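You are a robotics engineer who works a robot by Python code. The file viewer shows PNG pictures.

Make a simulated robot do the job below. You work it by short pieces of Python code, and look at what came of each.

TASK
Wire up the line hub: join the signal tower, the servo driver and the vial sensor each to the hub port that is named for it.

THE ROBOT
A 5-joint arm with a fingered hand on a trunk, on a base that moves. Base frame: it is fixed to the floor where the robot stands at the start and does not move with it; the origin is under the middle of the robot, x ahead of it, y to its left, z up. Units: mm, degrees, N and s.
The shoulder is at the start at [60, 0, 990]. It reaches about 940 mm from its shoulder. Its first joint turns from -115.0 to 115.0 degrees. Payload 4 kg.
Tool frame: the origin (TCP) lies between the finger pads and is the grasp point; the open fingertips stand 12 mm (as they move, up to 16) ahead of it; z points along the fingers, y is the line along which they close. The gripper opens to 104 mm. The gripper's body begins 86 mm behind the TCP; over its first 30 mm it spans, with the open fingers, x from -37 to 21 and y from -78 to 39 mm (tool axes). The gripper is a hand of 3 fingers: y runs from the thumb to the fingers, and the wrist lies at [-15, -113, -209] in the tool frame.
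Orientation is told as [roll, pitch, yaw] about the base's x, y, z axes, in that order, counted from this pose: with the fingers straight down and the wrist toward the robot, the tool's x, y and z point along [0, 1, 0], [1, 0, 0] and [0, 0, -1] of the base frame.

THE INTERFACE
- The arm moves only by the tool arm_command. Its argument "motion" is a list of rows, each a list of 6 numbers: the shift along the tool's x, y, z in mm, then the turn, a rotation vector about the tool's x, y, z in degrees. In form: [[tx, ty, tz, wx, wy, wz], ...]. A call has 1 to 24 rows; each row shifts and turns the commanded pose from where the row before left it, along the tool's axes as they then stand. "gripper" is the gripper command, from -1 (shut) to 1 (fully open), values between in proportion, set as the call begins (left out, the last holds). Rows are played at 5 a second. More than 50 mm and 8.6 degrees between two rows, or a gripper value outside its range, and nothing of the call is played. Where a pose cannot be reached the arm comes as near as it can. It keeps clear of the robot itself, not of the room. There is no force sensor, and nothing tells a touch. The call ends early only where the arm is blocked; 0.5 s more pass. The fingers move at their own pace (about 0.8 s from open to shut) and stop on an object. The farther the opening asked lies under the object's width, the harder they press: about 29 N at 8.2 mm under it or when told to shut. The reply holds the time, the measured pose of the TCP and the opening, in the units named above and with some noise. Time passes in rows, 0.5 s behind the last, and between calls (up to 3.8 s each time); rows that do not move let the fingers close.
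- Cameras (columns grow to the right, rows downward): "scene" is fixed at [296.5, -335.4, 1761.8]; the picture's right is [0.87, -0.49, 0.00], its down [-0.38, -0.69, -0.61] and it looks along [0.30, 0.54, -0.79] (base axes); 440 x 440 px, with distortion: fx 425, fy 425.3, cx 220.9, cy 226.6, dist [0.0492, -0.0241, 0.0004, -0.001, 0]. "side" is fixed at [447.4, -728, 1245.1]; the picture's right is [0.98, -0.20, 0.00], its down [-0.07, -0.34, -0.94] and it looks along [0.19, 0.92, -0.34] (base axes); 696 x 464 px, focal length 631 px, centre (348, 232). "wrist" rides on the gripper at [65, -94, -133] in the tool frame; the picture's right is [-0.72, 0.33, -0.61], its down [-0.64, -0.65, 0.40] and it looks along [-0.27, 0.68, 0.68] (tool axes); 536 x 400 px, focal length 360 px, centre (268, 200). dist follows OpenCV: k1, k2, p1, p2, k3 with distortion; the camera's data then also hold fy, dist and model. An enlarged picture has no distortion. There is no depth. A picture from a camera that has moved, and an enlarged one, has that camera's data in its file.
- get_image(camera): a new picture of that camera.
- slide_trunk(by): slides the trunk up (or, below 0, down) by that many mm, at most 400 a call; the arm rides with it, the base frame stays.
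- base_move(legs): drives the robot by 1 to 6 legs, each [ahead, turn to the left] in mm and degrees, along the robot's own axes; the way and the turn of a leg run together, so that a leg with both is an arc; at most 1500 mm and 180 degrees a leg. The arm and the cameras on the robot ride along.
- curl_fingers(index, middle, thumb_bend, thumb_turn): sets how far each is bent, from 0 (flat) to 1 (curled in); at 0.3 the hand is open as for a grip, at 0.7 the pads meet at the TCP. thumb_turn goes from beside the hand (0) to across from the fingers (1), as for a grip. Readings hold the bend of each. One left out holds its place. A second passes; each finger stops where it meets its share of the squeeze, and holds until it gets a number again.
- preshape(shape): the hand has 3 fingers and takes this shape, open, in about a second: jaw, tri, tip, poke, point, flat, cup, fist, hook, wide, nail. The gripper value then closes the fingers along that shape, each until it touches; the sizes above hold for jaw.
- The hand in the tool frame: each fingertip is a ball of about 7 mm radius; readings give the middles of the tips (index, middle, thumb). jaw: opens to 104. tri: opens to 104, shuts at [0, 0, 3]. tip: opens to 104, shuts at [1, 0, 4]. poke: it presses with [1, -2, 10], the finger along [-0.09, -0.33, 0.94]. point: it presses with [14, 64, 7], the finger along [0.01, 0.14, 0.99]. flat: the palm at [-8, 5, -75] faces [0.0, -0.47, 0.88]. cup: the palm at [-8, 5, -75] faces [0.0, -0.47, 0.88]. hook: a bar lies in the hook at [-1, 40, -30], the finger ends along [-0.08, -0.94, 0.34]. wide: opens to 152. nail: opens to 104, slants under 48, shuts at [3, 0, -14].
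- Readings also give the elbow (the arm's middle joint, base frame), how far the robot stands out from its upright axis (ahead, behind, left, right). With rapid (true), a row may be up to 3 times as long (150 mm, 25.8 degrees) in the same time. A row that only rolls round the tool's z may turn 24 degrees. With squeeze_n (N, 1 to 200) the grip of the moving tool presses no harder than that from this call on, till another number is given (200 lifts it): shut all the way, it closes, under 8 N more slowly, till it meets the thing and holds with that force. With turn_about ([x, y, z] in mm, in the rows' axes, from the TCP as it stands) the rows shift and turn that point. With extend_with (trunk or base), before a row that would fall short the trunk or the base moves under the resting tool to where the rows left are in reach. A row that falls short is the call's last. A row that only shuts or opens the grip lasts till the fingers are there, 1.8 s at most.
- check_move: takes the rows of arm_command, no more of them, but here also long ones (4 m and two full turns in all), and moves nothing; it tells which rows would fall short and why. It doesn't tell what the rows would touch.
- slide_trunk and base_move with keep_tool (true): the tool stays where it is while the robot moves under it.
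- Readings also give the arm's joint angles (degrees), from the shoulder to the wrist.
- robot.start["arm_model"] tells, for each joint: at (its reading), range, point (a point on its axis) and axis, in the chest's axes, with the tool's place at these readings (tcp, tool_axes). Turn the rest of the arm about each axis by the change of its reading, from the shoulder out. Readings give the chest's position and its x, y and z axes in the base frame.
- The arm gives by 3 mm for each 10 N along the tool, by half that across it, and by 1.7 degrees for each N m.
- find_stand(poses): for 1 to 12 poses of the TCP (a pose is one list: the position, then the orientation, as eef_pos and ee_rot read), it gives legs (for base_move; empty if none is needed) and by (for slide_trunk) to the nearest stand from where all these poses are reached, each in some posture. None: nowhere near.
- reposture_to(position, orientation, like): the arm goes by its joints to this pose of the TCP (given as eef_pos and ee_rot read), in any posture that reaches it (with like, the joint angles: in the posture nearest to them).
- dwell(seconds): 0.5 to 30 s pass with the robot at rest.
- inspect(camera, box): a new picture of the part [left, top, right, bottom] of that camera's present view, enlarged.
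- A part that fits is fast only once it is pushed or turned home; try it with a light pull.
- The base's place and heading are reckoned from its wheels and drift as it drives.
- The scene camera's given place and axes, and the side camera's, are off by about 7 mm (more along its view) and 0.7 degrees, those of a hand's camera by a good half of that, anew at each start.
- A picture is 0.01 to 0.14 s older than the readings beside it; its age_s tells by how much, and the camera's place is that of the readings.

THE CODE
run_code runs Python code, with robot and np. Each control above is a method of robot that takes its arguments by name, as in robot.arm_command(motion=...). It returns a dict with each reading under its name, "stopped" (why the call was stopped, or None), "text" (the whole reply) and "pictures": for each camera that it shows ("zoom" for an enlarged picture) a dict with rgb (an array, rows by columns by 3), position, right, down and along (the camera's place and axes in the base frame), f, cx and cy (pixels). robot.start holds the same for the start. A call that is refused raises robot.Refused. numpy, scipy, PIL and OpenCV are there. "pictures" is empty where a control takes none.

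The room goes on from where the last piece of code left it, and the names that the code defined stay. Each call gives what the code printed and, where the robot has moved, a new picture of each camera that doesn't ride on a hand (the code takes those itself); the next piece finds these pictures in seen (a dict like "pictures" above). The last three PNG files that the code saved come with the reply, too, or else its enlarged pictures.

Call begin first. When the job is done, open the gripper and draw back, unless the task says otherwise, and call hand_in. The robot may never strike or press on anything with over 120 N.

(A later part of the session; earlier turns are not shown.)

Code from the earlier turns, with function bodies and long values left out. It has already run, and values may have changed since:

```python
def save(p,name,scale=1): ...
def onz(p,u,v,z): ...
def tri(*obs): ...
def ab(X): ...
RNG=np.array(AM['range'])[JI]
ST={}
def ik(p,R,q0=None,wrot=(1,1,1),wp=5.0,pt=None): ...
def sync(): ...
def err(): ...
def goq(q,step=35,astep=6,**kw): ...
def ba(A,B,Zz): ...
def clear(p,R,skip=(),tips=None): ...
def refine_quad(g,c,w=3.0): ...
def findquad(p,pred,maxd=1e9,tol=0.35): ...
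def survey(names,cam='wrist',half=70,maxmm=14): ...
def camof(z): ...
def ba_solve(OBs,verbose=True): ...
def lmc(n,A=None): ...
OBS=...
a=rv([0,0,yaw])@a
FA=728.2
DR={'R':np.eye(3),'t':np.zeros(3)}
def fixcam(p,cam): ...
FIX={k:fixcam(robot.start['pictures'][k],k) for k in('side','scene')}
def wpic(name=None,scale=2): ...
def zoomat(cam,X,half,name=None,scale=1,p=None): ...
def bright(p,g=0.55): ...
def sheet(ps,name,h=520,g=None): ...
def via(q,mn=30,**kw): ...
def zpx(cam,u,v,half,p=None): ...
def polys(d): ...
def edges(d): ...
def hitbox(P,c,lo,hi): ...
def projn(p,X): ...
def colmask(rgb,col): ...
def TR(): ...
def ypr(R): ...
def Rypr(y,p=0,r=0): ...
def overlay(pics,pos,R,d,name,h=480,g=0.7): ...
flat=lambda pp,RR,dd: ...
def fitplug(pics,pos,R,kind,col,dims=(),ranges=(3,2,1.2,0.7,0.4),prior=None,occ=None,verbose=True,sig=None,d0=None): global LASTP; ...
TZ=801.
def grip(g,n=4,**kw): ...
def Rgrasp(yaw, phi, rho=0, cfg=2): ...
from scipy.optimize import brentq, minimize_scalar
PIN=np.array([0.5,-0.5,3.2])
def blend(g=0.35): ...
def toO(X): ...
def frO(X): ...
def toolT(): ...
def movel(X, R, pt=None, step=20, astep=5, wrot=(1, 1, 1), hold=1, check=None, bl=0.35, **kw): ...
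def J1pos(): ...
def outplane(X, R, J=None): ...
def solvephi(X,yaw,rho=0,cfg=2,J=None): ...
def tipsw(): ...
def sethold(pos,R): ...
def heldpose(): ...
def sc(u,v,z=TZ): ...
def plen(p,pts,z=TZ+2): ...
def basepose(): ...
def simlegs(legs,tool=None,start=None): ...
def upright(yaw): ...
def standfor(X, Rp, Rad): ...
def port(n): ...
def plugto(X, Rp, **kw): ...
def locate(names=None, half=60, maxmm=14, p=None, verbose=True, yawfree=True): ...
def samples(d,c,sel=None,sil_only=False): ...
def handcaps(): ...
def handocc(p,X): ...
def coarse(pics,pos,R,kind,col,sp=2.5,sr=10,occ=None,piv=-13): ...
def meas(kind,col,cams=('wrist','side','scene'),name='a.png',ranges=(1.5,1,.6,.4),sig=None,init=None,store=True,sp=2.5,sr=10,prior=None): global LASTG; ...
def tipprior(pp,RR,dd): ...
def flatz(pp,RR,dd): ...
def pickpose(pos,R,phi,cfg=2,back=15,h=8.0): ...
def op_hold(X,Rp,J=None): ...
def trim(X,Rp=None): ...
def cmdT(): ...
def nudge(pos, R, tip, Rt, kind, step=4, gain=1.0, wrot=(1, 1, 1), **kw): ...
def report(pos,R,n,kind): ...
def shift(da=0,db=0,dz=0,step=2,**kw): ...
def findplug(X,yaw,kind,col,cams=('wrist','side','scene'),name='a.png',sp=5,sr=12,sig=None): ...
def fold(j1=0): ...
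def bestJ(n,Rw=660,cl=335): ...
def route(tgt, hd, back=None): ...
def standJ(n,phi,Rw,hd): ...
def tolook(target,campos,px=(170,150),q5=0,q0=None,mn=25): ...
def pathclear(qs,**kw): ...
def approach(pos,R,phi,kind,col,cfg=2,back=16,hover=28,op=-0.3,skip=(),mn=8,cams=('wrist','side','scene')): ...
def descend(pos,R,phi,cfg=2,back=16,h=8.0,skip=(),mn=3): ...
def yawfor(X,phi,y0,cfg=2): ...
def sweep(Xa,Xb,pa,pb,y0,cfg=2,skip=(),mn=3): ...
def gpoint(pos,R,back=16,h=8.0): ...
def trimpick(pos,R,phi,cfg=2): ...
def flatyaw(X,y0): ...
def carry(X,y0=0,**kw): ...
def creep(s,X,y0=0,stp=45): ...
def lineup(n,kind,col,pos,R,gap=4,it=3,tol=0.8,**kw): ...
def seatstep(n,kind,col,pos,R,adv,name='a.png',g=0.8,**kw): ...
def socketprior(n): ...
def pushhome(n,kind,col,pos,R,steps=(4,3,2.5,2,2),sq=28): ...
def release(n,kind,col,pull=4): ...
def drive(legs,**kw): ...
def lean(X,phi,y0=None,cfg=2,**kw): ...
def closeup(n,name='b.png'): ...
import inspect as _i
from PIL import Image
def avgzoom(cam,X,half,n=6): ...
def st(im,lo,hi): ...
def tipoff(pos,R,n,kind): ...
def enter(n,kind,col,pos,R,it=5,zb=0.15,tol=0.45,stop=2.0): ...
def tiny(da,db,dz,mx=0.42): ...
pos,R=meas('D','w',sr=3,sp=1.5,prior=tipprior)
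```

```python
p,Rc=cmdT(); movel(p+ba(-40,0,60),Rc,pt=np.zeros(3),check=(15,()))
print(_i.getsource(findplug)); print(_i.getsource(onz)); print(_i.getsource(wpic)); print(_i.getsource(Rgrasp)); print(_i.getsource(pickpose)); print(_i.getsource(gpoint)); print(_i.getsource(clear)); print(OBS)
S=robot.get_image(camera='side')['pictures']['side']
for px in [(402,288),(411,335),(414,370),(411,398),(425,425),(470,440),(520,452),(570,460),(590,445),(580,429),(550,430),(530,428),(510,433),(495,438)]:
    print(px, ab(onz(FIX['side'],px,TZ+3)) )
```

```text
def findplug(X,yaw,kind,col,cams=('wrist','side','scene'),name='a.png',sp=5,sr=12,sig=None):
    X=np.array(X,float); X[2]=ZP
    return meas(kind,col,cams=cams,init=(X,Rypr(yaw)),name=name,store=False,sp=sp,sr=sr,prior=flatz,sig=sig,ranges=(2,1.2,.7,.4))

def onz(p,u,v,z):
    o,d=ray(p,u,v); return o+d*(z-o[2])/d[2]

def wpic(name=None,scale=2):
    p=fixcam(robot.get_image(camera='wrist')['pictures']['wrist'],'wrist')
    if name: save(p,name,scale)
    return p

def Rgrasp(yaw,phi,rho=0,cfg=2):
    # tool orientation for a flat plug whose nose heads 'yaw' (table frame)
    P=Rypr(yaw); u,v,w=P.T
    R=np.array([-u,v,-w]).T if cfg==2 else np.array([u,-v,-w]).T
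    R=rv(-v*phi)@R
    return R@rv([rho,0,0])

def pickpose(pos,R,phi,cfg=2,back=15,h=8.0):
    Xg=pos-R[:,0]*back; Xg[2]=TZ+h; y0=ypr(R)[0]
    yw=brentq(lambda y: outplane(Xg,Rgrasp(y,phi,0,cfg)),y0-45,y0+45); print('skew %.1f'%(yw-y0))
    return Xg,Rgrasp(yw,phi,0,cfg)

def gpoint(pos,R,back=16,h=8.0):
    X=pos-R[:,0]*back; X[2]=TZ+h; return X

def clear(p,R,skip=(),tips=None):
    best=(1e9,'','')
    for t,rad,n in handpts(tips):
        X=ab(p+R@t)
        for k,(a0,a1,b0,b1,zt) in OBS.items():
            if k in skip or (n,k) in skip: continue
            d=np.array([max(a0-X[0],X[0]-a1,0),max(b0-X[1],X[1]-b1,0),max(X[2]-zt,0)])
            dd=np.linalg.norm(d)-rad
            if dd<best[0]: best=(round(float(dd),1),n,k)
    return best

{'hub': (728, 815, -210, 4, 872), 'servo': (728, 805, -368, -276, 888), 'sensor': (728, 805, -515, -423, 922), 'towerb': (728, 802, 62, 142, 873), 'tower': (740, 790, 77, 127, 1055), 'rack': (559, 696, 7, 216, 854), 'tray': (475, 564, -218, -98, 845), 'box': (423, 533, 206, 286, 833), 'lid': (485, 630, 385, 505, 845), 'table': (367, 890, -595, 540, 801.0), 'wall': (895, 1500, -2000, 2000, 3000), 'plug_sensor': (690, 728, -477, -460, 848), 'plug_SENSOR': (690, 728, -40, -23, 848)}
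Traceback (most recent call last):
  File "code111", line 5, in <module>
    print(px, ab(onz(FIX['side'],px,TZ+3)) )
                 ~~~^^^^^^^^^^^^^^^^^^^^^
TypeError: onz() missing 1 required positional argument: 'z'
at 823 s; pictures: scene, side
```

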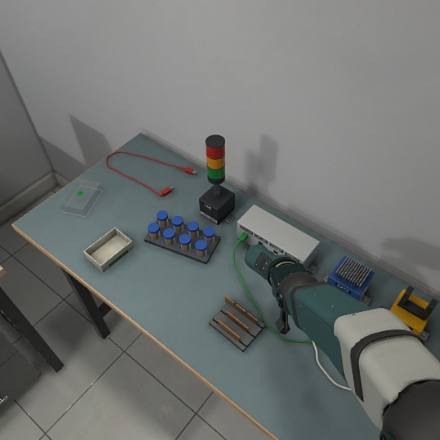

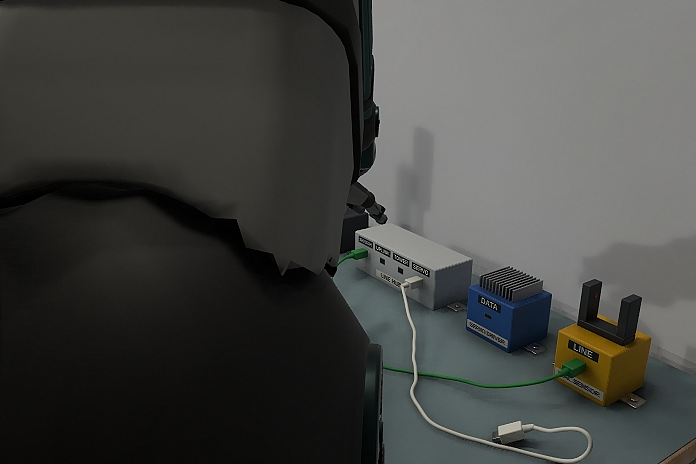

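```python
OBS['plug_SERVO']=(690,728,-184,-167,848)
for px in [(411,335),(414,370),(411,398),(425,425),(470,440),(520,452),(570,460),(590,445),(580,429),(550,430),(530,428),(510,433),(495,438)]:
    print(px, ab(onz(FIX['side'],*px,TZ+3)) )
z=zoomat('side',ba(590,-490,805),110); sheet([z],'b.png',800,g=.8)
pos,R=findplug(ba(566,-478,807),160,'D','w',cams=('side',),sp=8,sr=25); print(ab(pos),ypr(R))
```

```text
(411, 335) [ 650.83 -248.05  804.  ]
(414, 370) [ 595.34 -320.3   804.  ]
(411, 398) [ 552.7  -365.24  804.  ]
(425, 425) [ 532.55 -413.54  804.  ]
(470, 440) [ 555.63 -460.44  804.  ]
(520, 452) [ 585.15 -504.02  804.  ]
(570, 460) [ 618.22 -541.53  804.  ]
(590, 445) [ 655.69 -538.61  804.  ]
(580, 429) [ 669.85 -515.67  804.  ]
(550, 430) [ 640.92 -498.05  804.  ]
(530, 428) [ 625.4  -483.24  804.  ]
(510, 433) [ 600.38 -476.68  804.  ]
(495, 438) [ 580.43 -473.32  804.  ]
fit [ 586.55 -476.66  807.31] ypr [163.     1.72   1.11] n [91] inl 0.88 sd [0.61 0.83 0.49 0.98 1.18 1.25] sh [-0.    0.03] {}
[ 586.55 -476.66  807.31] [163.     1.72   1.11]
at 823 s; pictures: b.png, a.png
```

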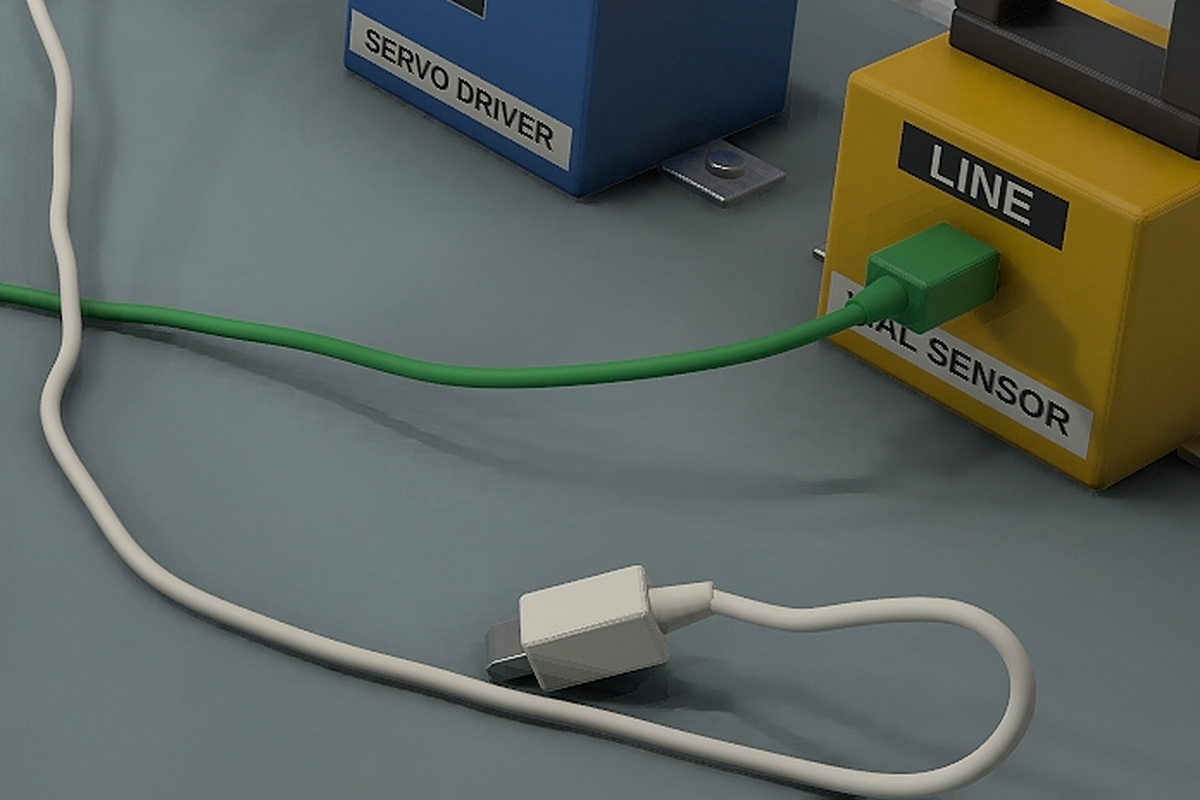

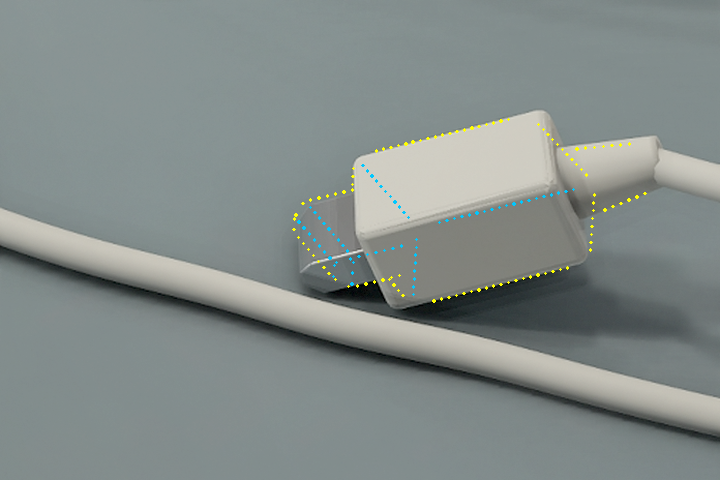

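```python
print(ST['q'],ST['cp'],ab(toolT()[0]),RNG)
legs=[(-15,0)]+[(0,-50.5),(252,0),(0,14)]
simlegs(legs)
```

```text
[-49.8  47.3  88.4 -11.8 -56.3] [ 362.3 -633.1 1153. ] [ 627.91 -173.48  970.9 ] [[-112.  112.]
 [ -18.  155.]
 [   2.  147.]
 [-115.  115.]
 [-172.  172.]]
end [ 246.7  -921.32  -35.24] min dist {'tabletop': 302, 'legR': 358}
at 823 s; pictures: none, as the robot has not moved
```

```python
fold(0)
drive(legs)
print(ab(frO(J1pos())))
```

```text
fold clear (138.2, 'tip2', 'plug_SERVO')
base [ 243.6  -920.07  -35.04] q [  0.5   5.6 117.7  56.9  -0.5] tool [  585.42 -1149.72  1090.8 ]
[ 293.24 -955.92 1054.99]
at 834 s; pictures: scene, side
```

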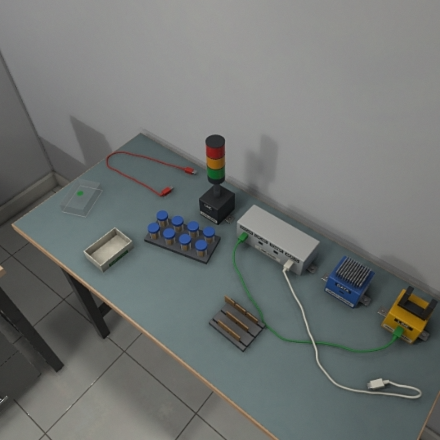

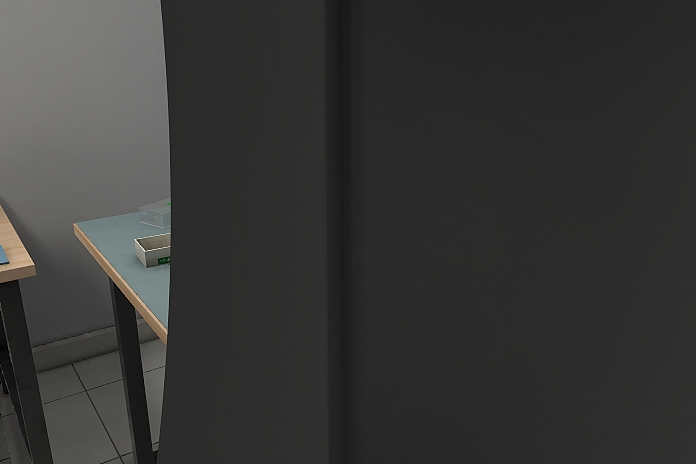

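```python
sync(); goq(np.r_[30,ST['q'][1:]],step=45,astep=8)
drive([(0,33)])
print(ab(frO(J1pos())))
pg=[zoomat('side',ba(630,-500,810),70),zoomat('scene',ba(630,-500,810),60)]
sheet(pg,'b.png',700,g=.8)
```

```text
base [ 244.06 -923.04   -2.64] q [ 29.9   5.9 117.8  56.2  -0.5] tool [  608.02 -1099.6   1085.9 ]
[ 304.22 -923.7  1055.  ]
at 837 s; pictures: scene, side, b.png
```

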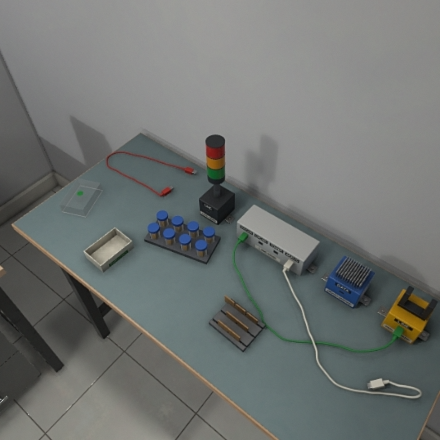

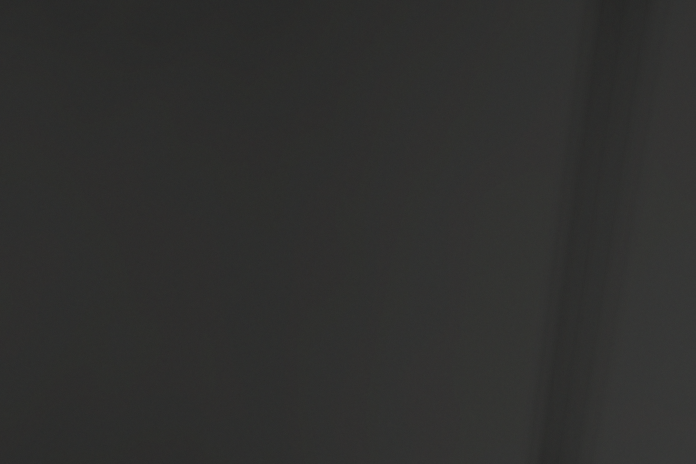

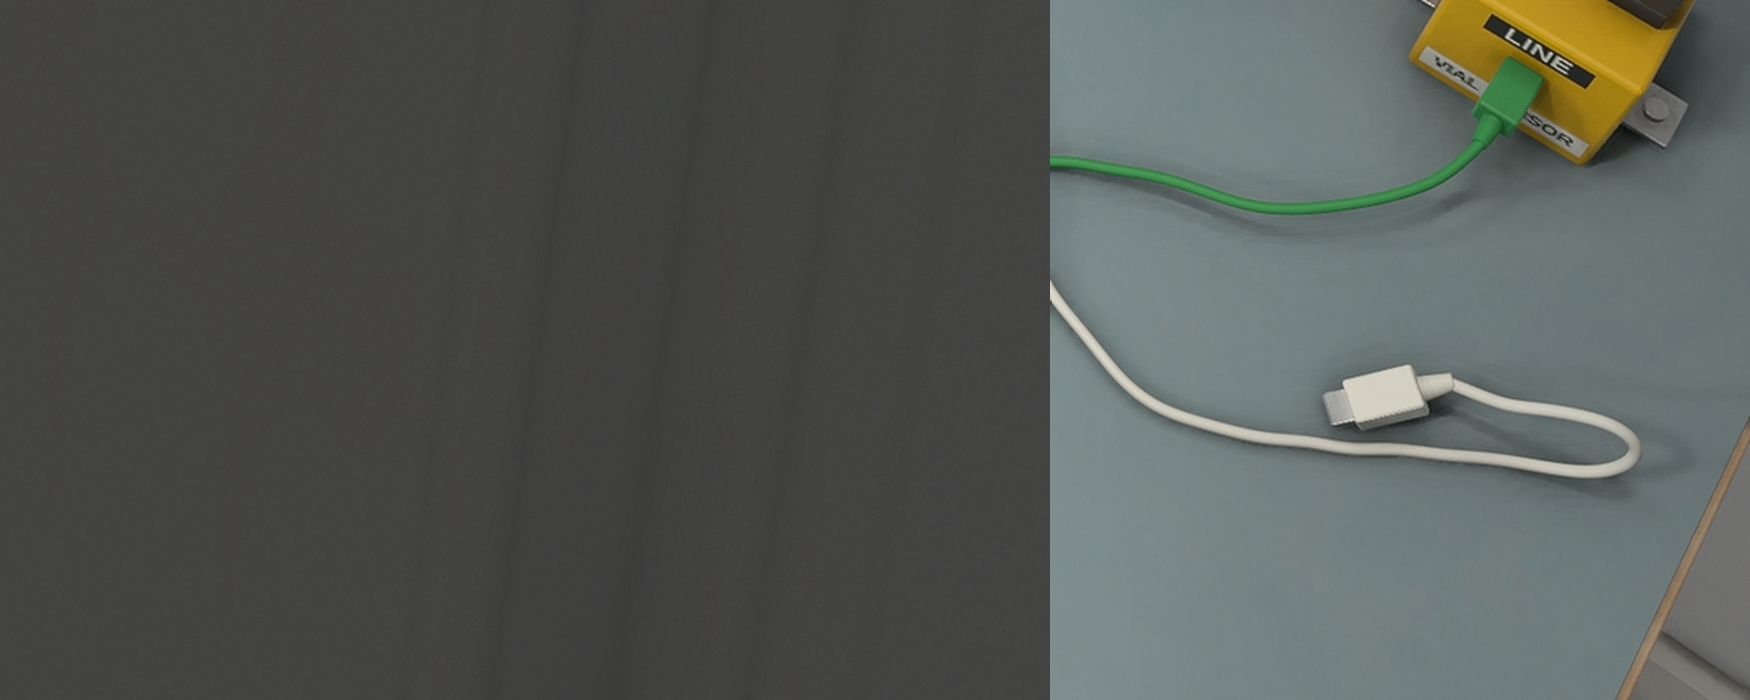

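```python
legs=route((215,-1000),10,back=True); print(legs); simlegs(legs)
drive(legs); print(ab(frO(J1pos())))
```

```text
[(0, np.float64(71.95794563027619)), (np.float64(-82.26665176749611), 0), (0, np.float64(-59.31603135097906))]
end [  215. -1000.    10.] min dist {'tabletop': 350, 'legR': 392} 
base [ 214.32 -998.17    9.26] q [ 29.9   5.9 117.8  56.2  -0.5] tool [  610.68 -1098.81  1086.  ]
[ 274.67 -990.09 1054.9 ]
at 844 s; pictures: scene, side
```

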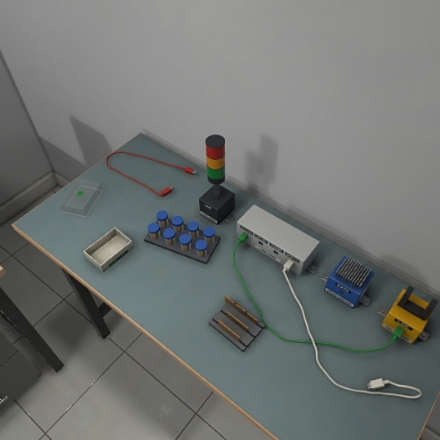

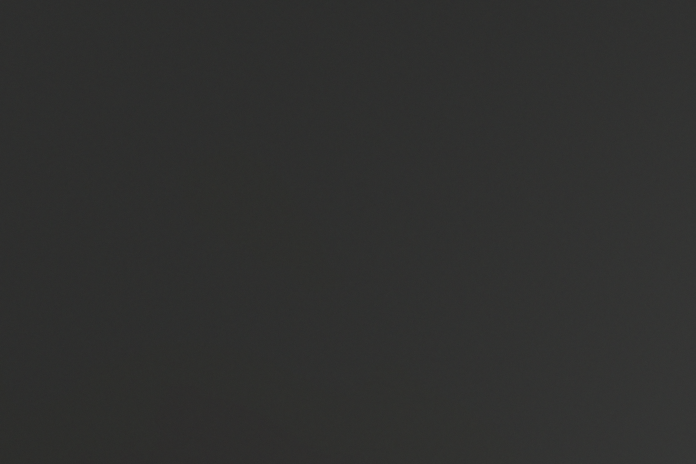

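```python
print(ST['r']['text'])
print(ab(frO(ST['cp'])))
p=wpic('b.png')
print(ab(p['position']),TR().T@p['along'])
import glob; print(sorted(glob.glob('pics/*scene*'))[:5], len(glob.glob('pics/*')))
```

```text
t: 843.9
eef_pos: [978.1, -791.4, 1086.0]
ee_rot: [0.1, 36.9, 1.2]
finger_gap: 31.5
shape: tip
bend: [0.57, 0.93, 0.58, 1.0]
fingertips: [[0.3, 23.5, 3.5], [-7.8, -4.4, -48.5], [-0.5, -24.0, 2.5]]
joint angles: [29.9, 5.9, 0.0, 117.8, 0.0, 56.2, -0.5]
elbow: [699.0, -812.5, 1488.8]
trunk travel left (down, up): [-667.0, 323.0]
robot x, y, heading: [572.2, -841.2, 30.5]
stands out: [454.0, 286.0, 326.0, 326.0]
chest position: [573.8, -842.2, 1154.8]
chest axes: [[0.8612, 0.5082, 0.0], [-0.5082, 0.8612, -0.0001], [0.0, 0.0001, 1.0]]
[ 215.45 -999.68 1154.8 ]
[  634.34 -1040.1   1253.56] [ 0.05 -0.3  -0.95]
['pics/000_scene.json', 'pics/000_scene.png', 'pics/001_scene.json', 'pics/001_scene.png', 'pics/036_scene.json'] 1848
at 844 s; pictures: b.png
```

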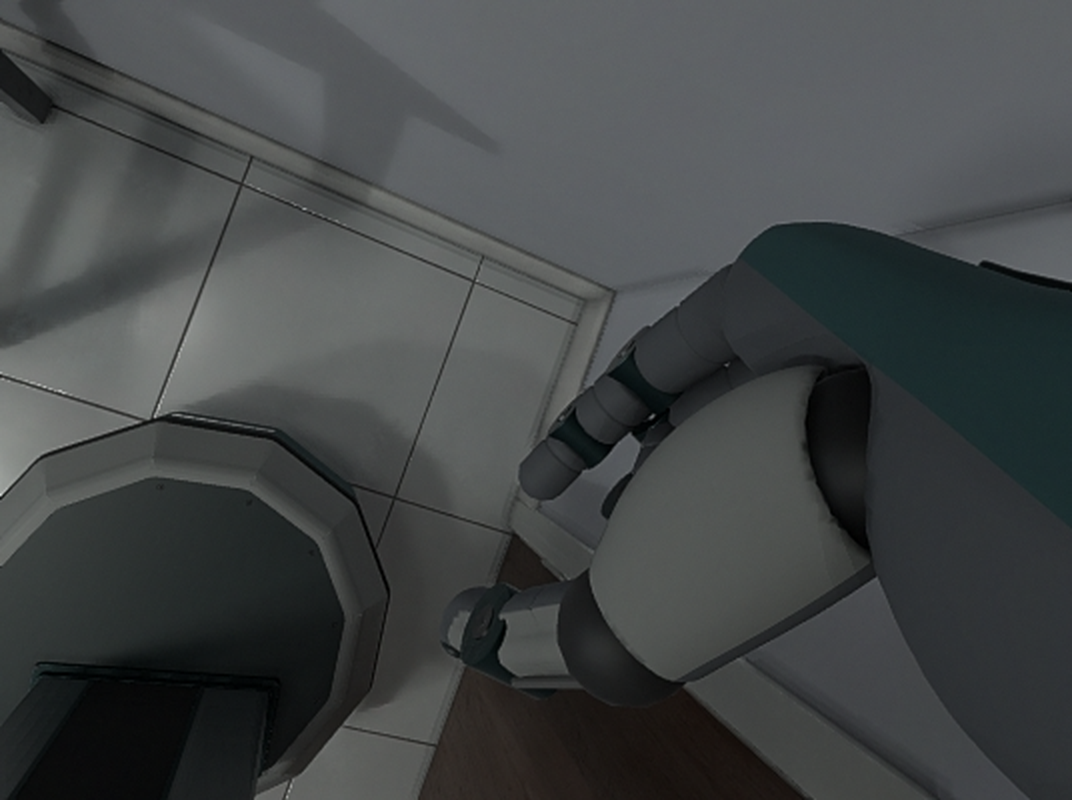

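```python
fs=sorted(glob.glob('pics/*_scene.png'),key=lambda s:int(s.split('/')[1].split('_')[0])); print(len(fs))
idx=np.linspace(0,len(fs)-1,24).astype(int)
ims=[np.array(Image.open(fs[i]).convert('RGB').resize((300,300))) for i in idx]
Image.fromarray(np.vstack([np.hstack(ims[i*6:i*6+6]) for i in range(4)])).save('d.png')
fs=sorted(glob.glob('pics/*_side.png'),key=lambda s:int(s.split('/')[1].split('_')[0])); print(len(fs))
idx=np.linspace(0,len(fs)-1,30).astype(int)
ims=[np.array(Image.open(fs[i]).convert('RGB').resize((330,220))) for i in idx]
Image.fromarray(np.vstack([np.hstack(ims[i*6:i*6+6]) for i in range(5)])).save('c.png')
```

```text
96
97
at 844 s; pictures: d.png, c.png
```

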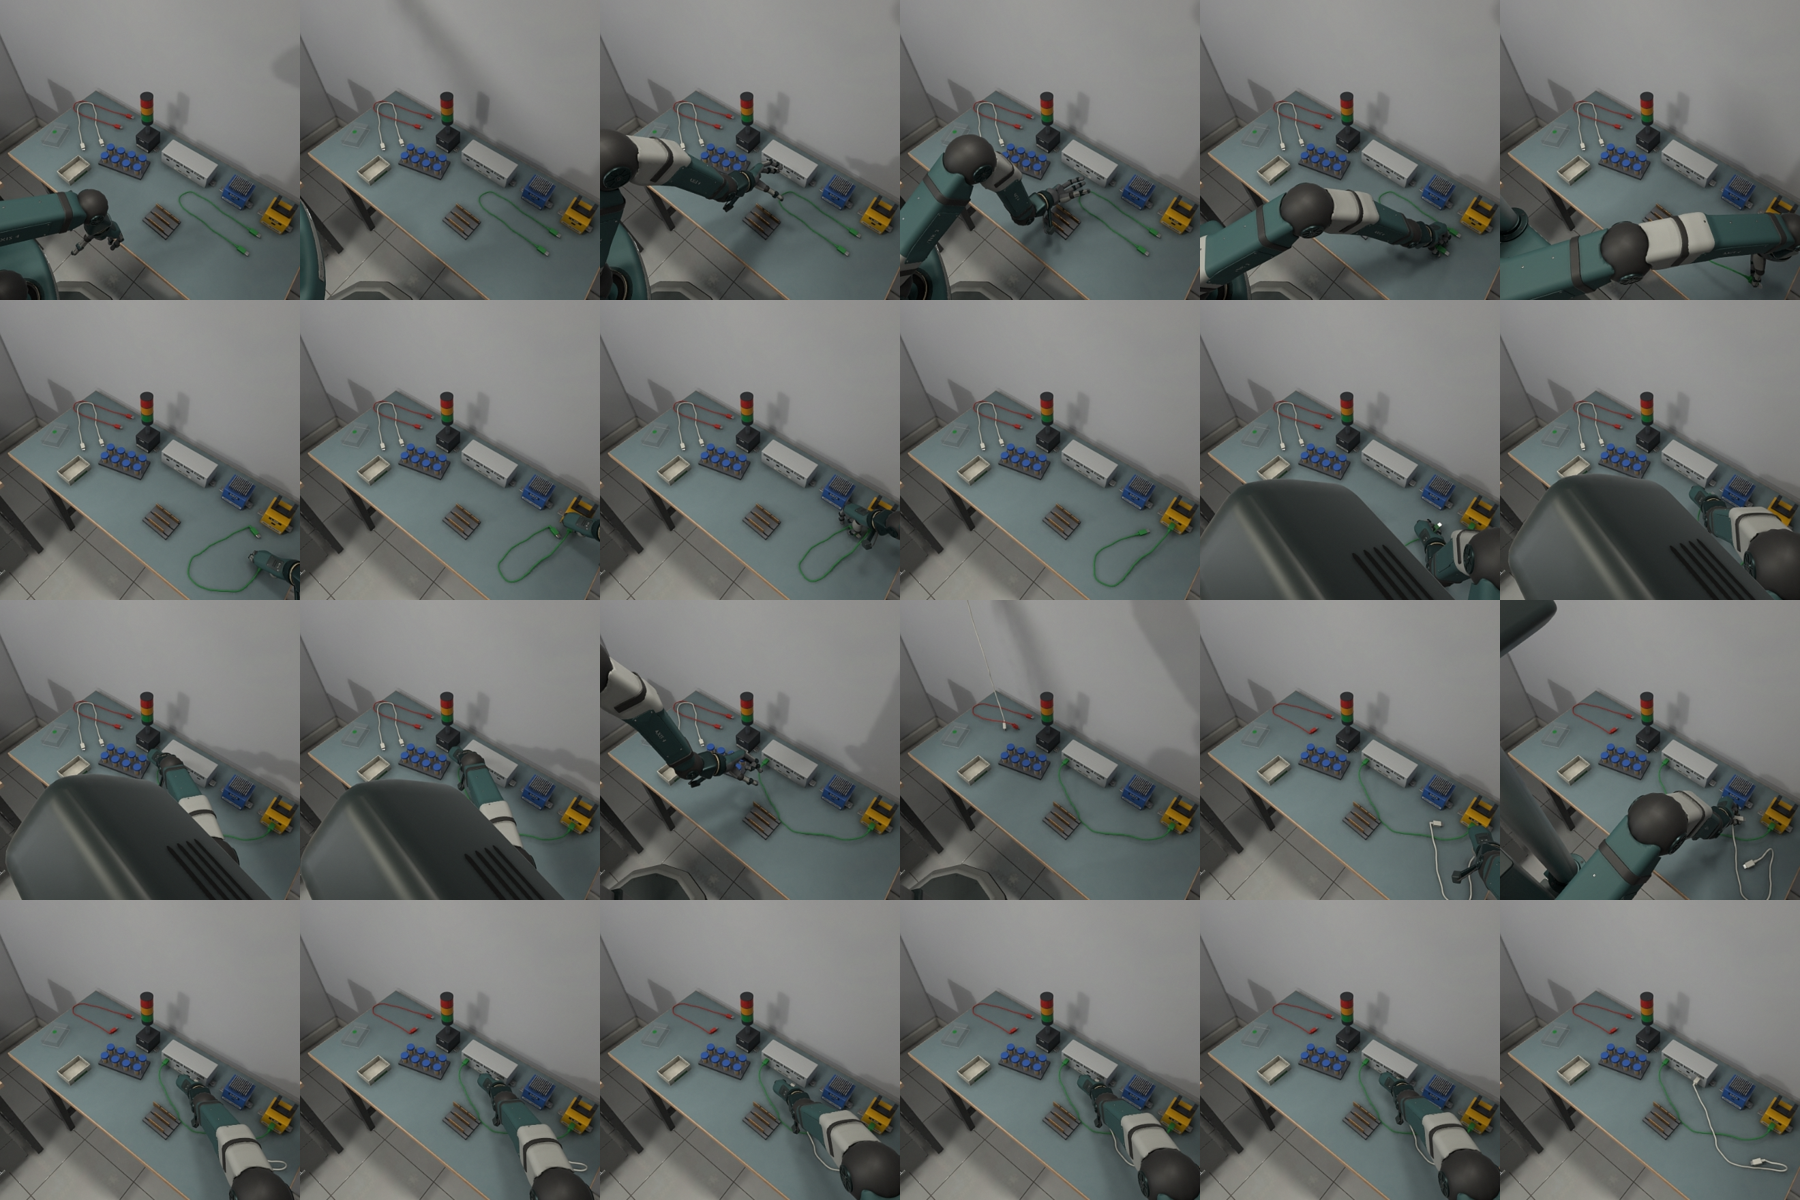

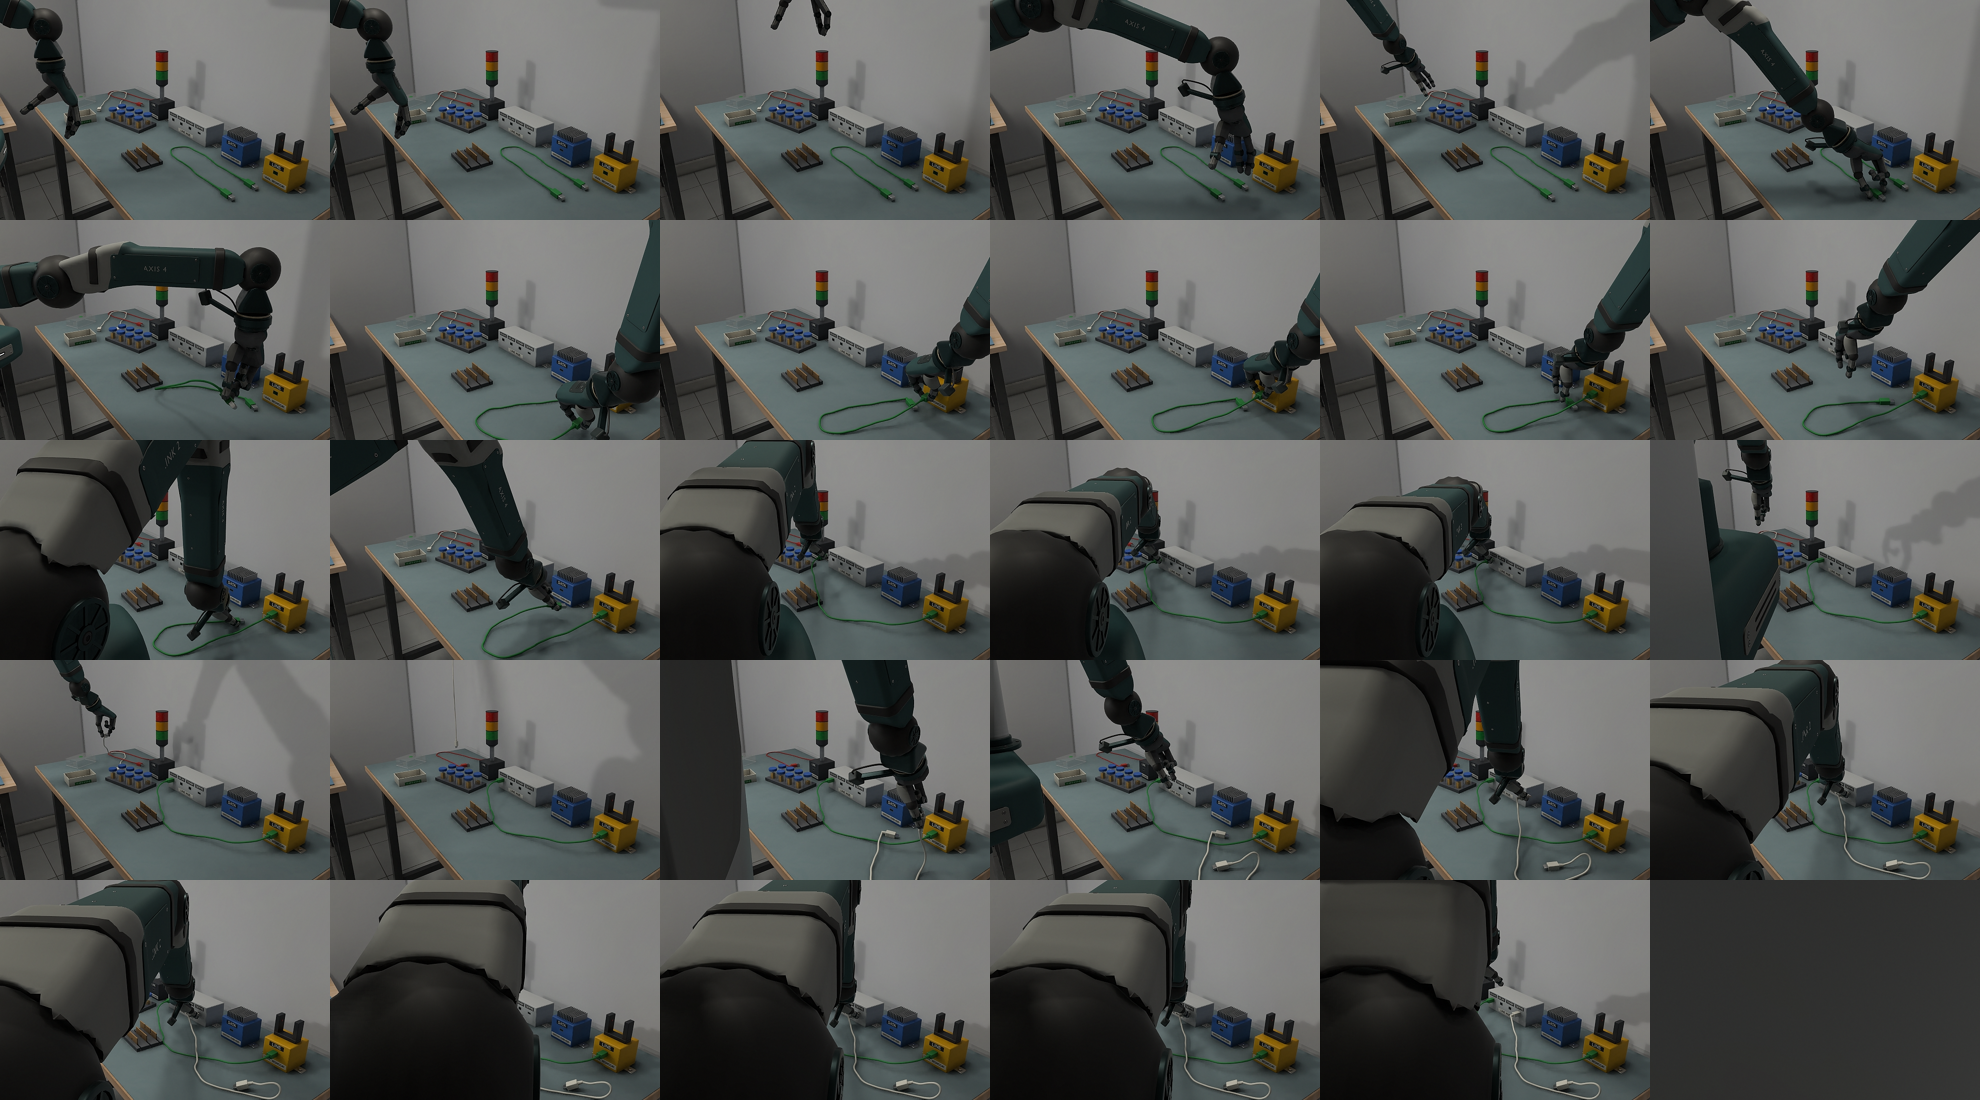

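```python
drive([(0,28)]); print(ab(frO(J1pos())))
```

```text
base [  214.75 -1000.37    37.16] q [ 29.8   6.  117.8  56.2  -0.5] tool [ 610.84 -901.89 1086.1 ]
[ 263.36 -963.62 1054.9 ]
at 846 s; pictures: scene, side
```

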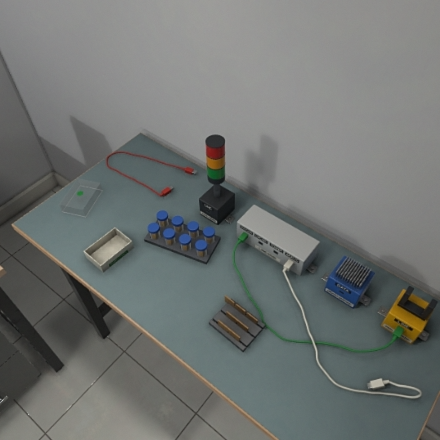

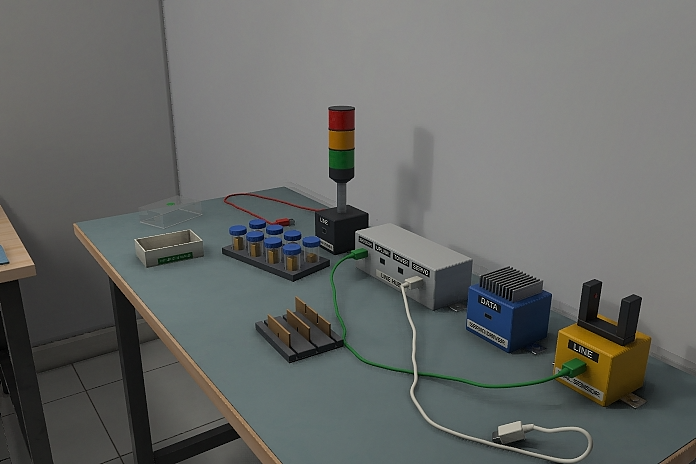

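```python
def cordpts(z,thr=None):
    g=z['rgb'].astype(float); return g
zs=zoomat('side',ba(630,-500,810),50); zc=zoomat('scene',ba(630,-500,810),45)
save(zs,'a.png',1.5); save(zc,'b.png',2)
sync(); goq(np.r_[-15,ST['q'][1:]],step=45,astep=8)
y=lean(ba(610,-400,940),25); print(y,ST['q'])
locate(); locate()
wpic('c.png');
```

```text
-1.3856894231660037 [-22.3  43.1  94.6  -1.4 -37.8]
locate ['pUPLINK', 'pTOWER', 'lSENSOR', 'lUPLINK', 'ptower'] shift [-3.    3.78  0.4 ] yaw 0.49 res [0.11 0.18 0.2  0.28 0.84]
locate ['pUPLINK', 'pTOWER', 'lSENSOR', 'lUPLINK', 'pservo', 'ptower'] shift [-0.34 -0.59  0.61] yaw -0.04 res [0.11 0.31 0.22 0.34 1.16 0.87]
at 852 s; pictures: scene, side, a.png, b.png, c.png
```

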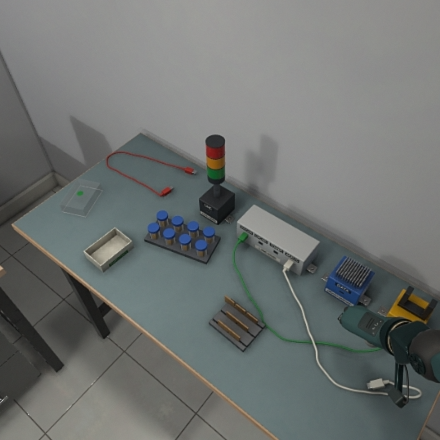

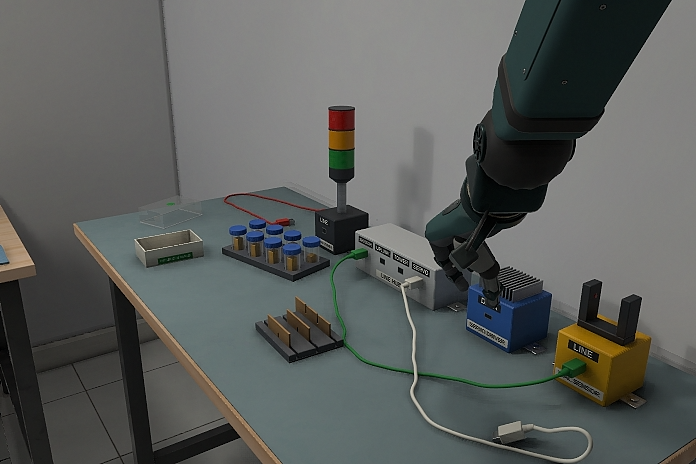

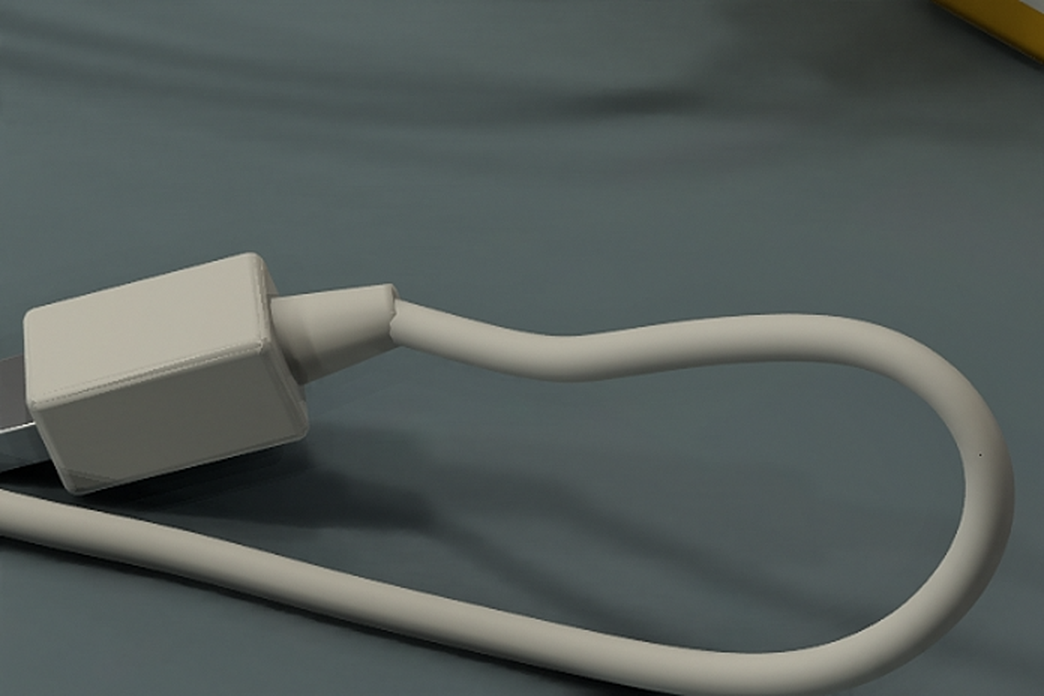

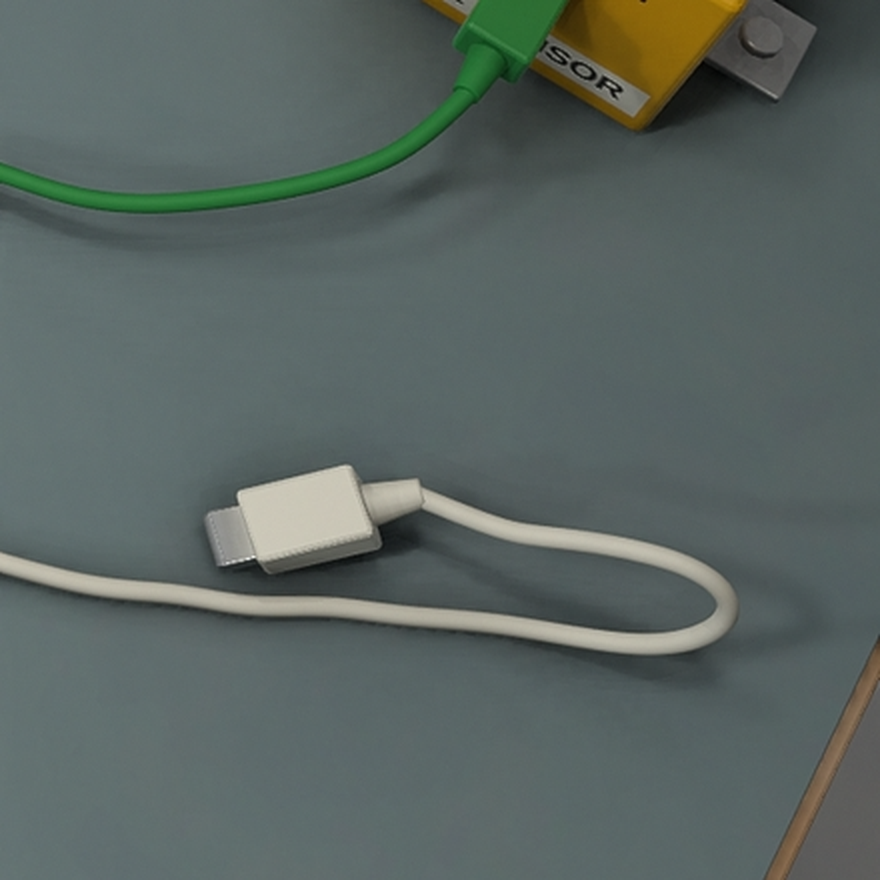

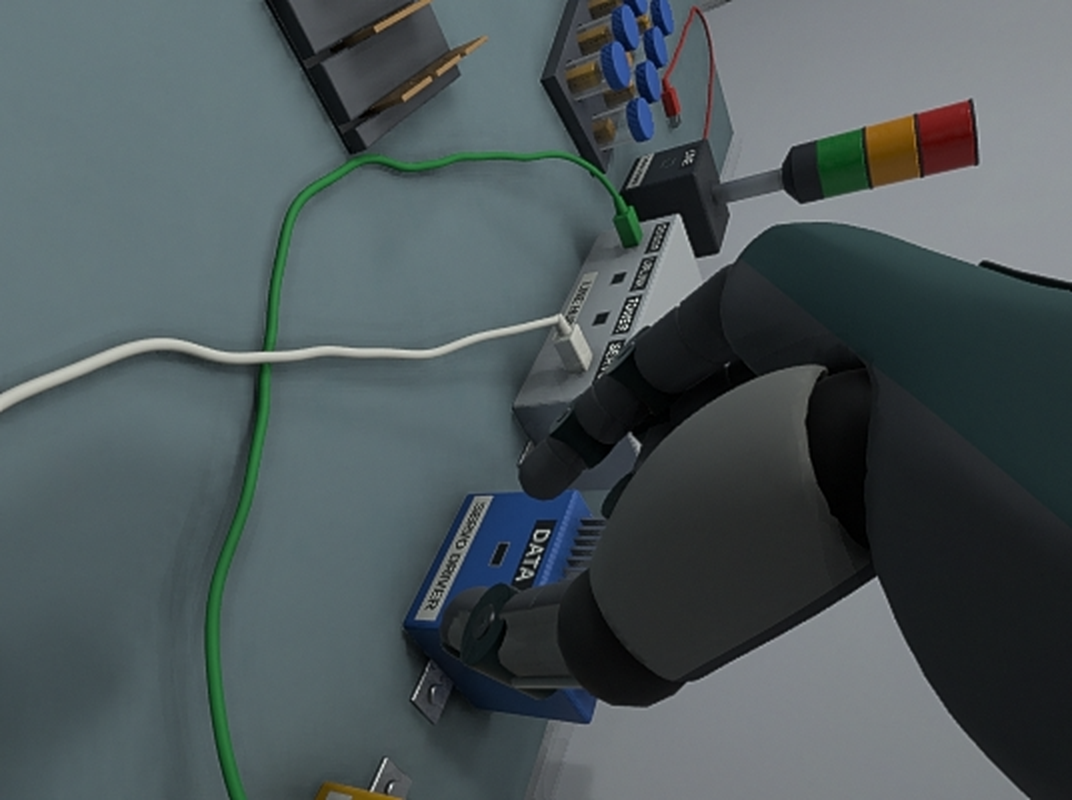

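```python
def match(zs,ps,zc,pc):
    pc=np.array(pc,float); t=np.linspace(0,len(pc)-1,400); C=np.c_[np.interp(t,range(len(pc)),pc[:,0]),np.interp(t,range(len(pc)),pc[:,1])]
    out=[]
    for p in ps:
        best=min(((sum(r[1]),i,r[0]) for i,r in enumerate(tri((zs,*p),(zc,*c)) for c in C[::2])),key=lambda x:x[0])
        out.append(best[2]); print(np.round(p),ab(best[2]),best[0],round(t[best[1]*2],2))
    return np.array(out)
ps=np.array([(395,315),(480,345),(560,358),(680,345),(800,335),(900,355),(970,420)])/1.5
pc=np.array([(415,494),(470,517),(520,533),(580,540),(640,550),(700,572),(728,605),(715,630)])/2
CW=match(zs,ps,zc,pc)
pos,R=meas('D','w',cams=('side','scene'),init=(ba(583,-479,810),Rypr(165,10,28)),store=False,sp=4,sr=12); print(ab(pos),ypr(R))
```

```text
[263. 210.] [ 607.68 -500.83  824.07] 0.0 0.14
[320. 230.] [ 609.24 -510.04  825.52] 0.0 0.95
[373. 239.] [ 610.58 -518.49  828.74] 0.0 1.82
[453. 230.] [ 613.78 -529.31  835.69] 0.2 2.91
[533. 223.] [ 616.68 -540.23  842.53] 0.0 4.0
[600. 237.] [ 617.97 -550.12  845.89] 0.0 4.88
[647. 280.] [ 616.14 -559.15  844.94] 0.2 6.0
fit [ 585.32 -475.8   806.81] ypr [134.57  25.65  -2.86] n [146, 97] inl 0.92 sd [0.42 0.41 0.64 0.75 0.43 0.44] sh [-0.07 -0.01  0.07  0.  ] {}
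[ 585.32 -475.8   806.81] [134.57  25.65  -2.86]
at 852 s; pictures: a.png
```

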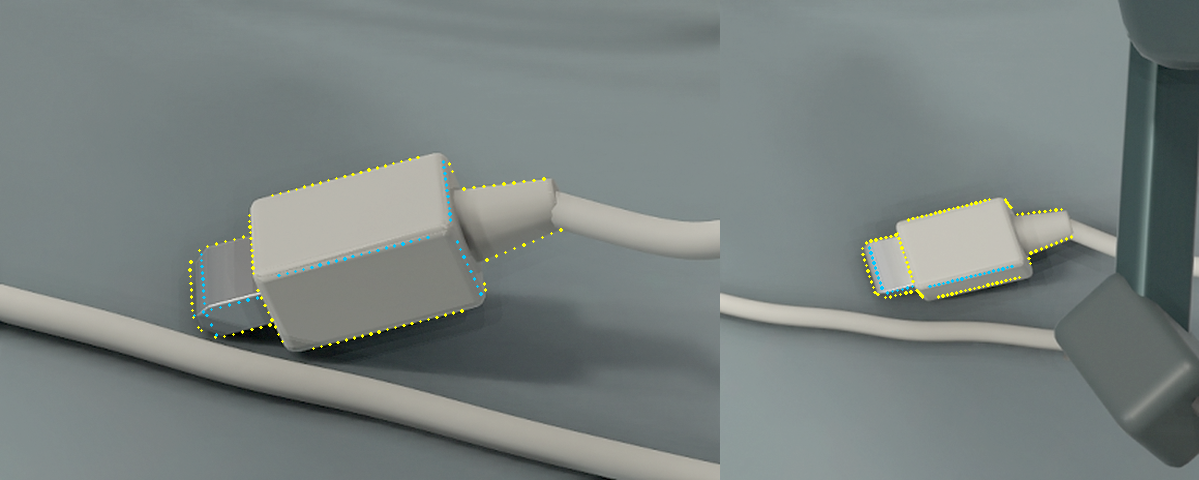

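```python
posW,RW=pos.copy(),R.copy()
Xg=posW-RW[:,0]*16+RW[:,2]*1.0; print('grip pt',ab(Xg),PIN)
y0=ypr(RW)[0]
for phi in [-20,-15,-10,-8,-5,0,5]:
    Rg=Rgrasp(y0,phi,0,2)
    q,e1,e2=ik(toO(Xg),DR['R']@Rg,q0=np.array([-18,50,80,60,-165.]),pt=PIN)
    print(phi,'oop %.1f'%outplane(Xg,Rg),q,e1,e2,clear(Xg-Rg@PIN,Rg,skip=('table',)))
```

```text
grip pt [ 595.1  -485.8   814.64] [ 0.5 -0.5  3.2]
-20 oop -5.8 [ -20.96   94.     12.3   106.44 -158.62] [-0.03 -0.07  0.01] [ 9.11  5.12 -3.51] (48.8, 'cam', 'sensor')
-15 oop -3.0 [ -20.82   93.98   12.3   106.74 -161.43] [-0.02 -0.06  0.01] [ 6.89  2.3  -1.65] (40.5, 'cam', 'sensor')
-10 oop -0.1 [ -20.66   93.96   12.3   107.04 -164.33] [-0.01 -0.05  0.01] [ 4.85 -0.54  0.31] (31.9, 'cam', 'sensor')
-8 oop 1.1 [ -20.59   93.95   12.3   107.15 -165.5 ] [-0.01 -0.04  0.01] [ 4.08 -1.68  1.12] (28.4, 'cam', 'sensor')
-5 oop 2.9 [ -20.49   93.94   12.3   107.32 -167.29] [ 0.   -0.04  0.01] [ 3.   -3.4   2.37] (23.0, 'cam', 'sensor')
0 oop 5.9 [ -20.31   93.93   12.3   107.59 -170.34] [ 0.01 -0.03  0.  ] [ 1.36 -6.29  4.52] (13.7, 'cam', 'sensor')
5 oop 9.0 [ -20.22   93.92   12.3   107.73 -172.  ] [ 0.02 -0.02  0.  ] [ -0.26 -10.02   5.63] (4.1, 'cam', 'sensor')
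at 852 s; pictures: none, as the robot has not moved
```

```python
y=lean(ba(560,-520,1000),20)
drive([(0,19),(68,0)]); print(ab(frO(J1pos())))
phi=brentq(lambda f: outplane(Xg,Rgrasp(y0,f,0,2)),-30,20); Rg=Rgrasp(y0,phi,0,2); print('phi',phi)
for dz in [0,30,100]:
    q,e1,e2=ik(toO(Xg+[0,0,dz]),DR['R']@Rg,q0=np.array([-0,70,50,90,-165.]),pt=PIN); print(q,e1,e2,clear(Xg+[0,0,dz]-Rg@PIN,Rg,skip=('table',)))
```

```text
base [ 247.37 -945.82   55.6 ] q [-19.6  21.  120.5  -2.9 -31.5] tool [ 424.22 -377.76 1001.9 ]
[ 282.8  -892.6  1054.02]
phi -8.083619082673886
[   0.52   72.51   57.19   88.08 -166.72] [-0.  0. -0.] [ 0.  0. -0.] (28.6, 'cam', 'sensor')
[   0.52   68.71   59.47   89.6  -166.72] [-0.  0. -0.] [ 0.  0. -0.] (53.2, 'cam', 'sensor')
[   0.52   60.94   62.37   94.45 -166.72] [-0.  0. -0.] [ 0.  0. -0.] (96.7, 'tip2', 'plug_sensor')
at 857 s; pictures: scene, side
```

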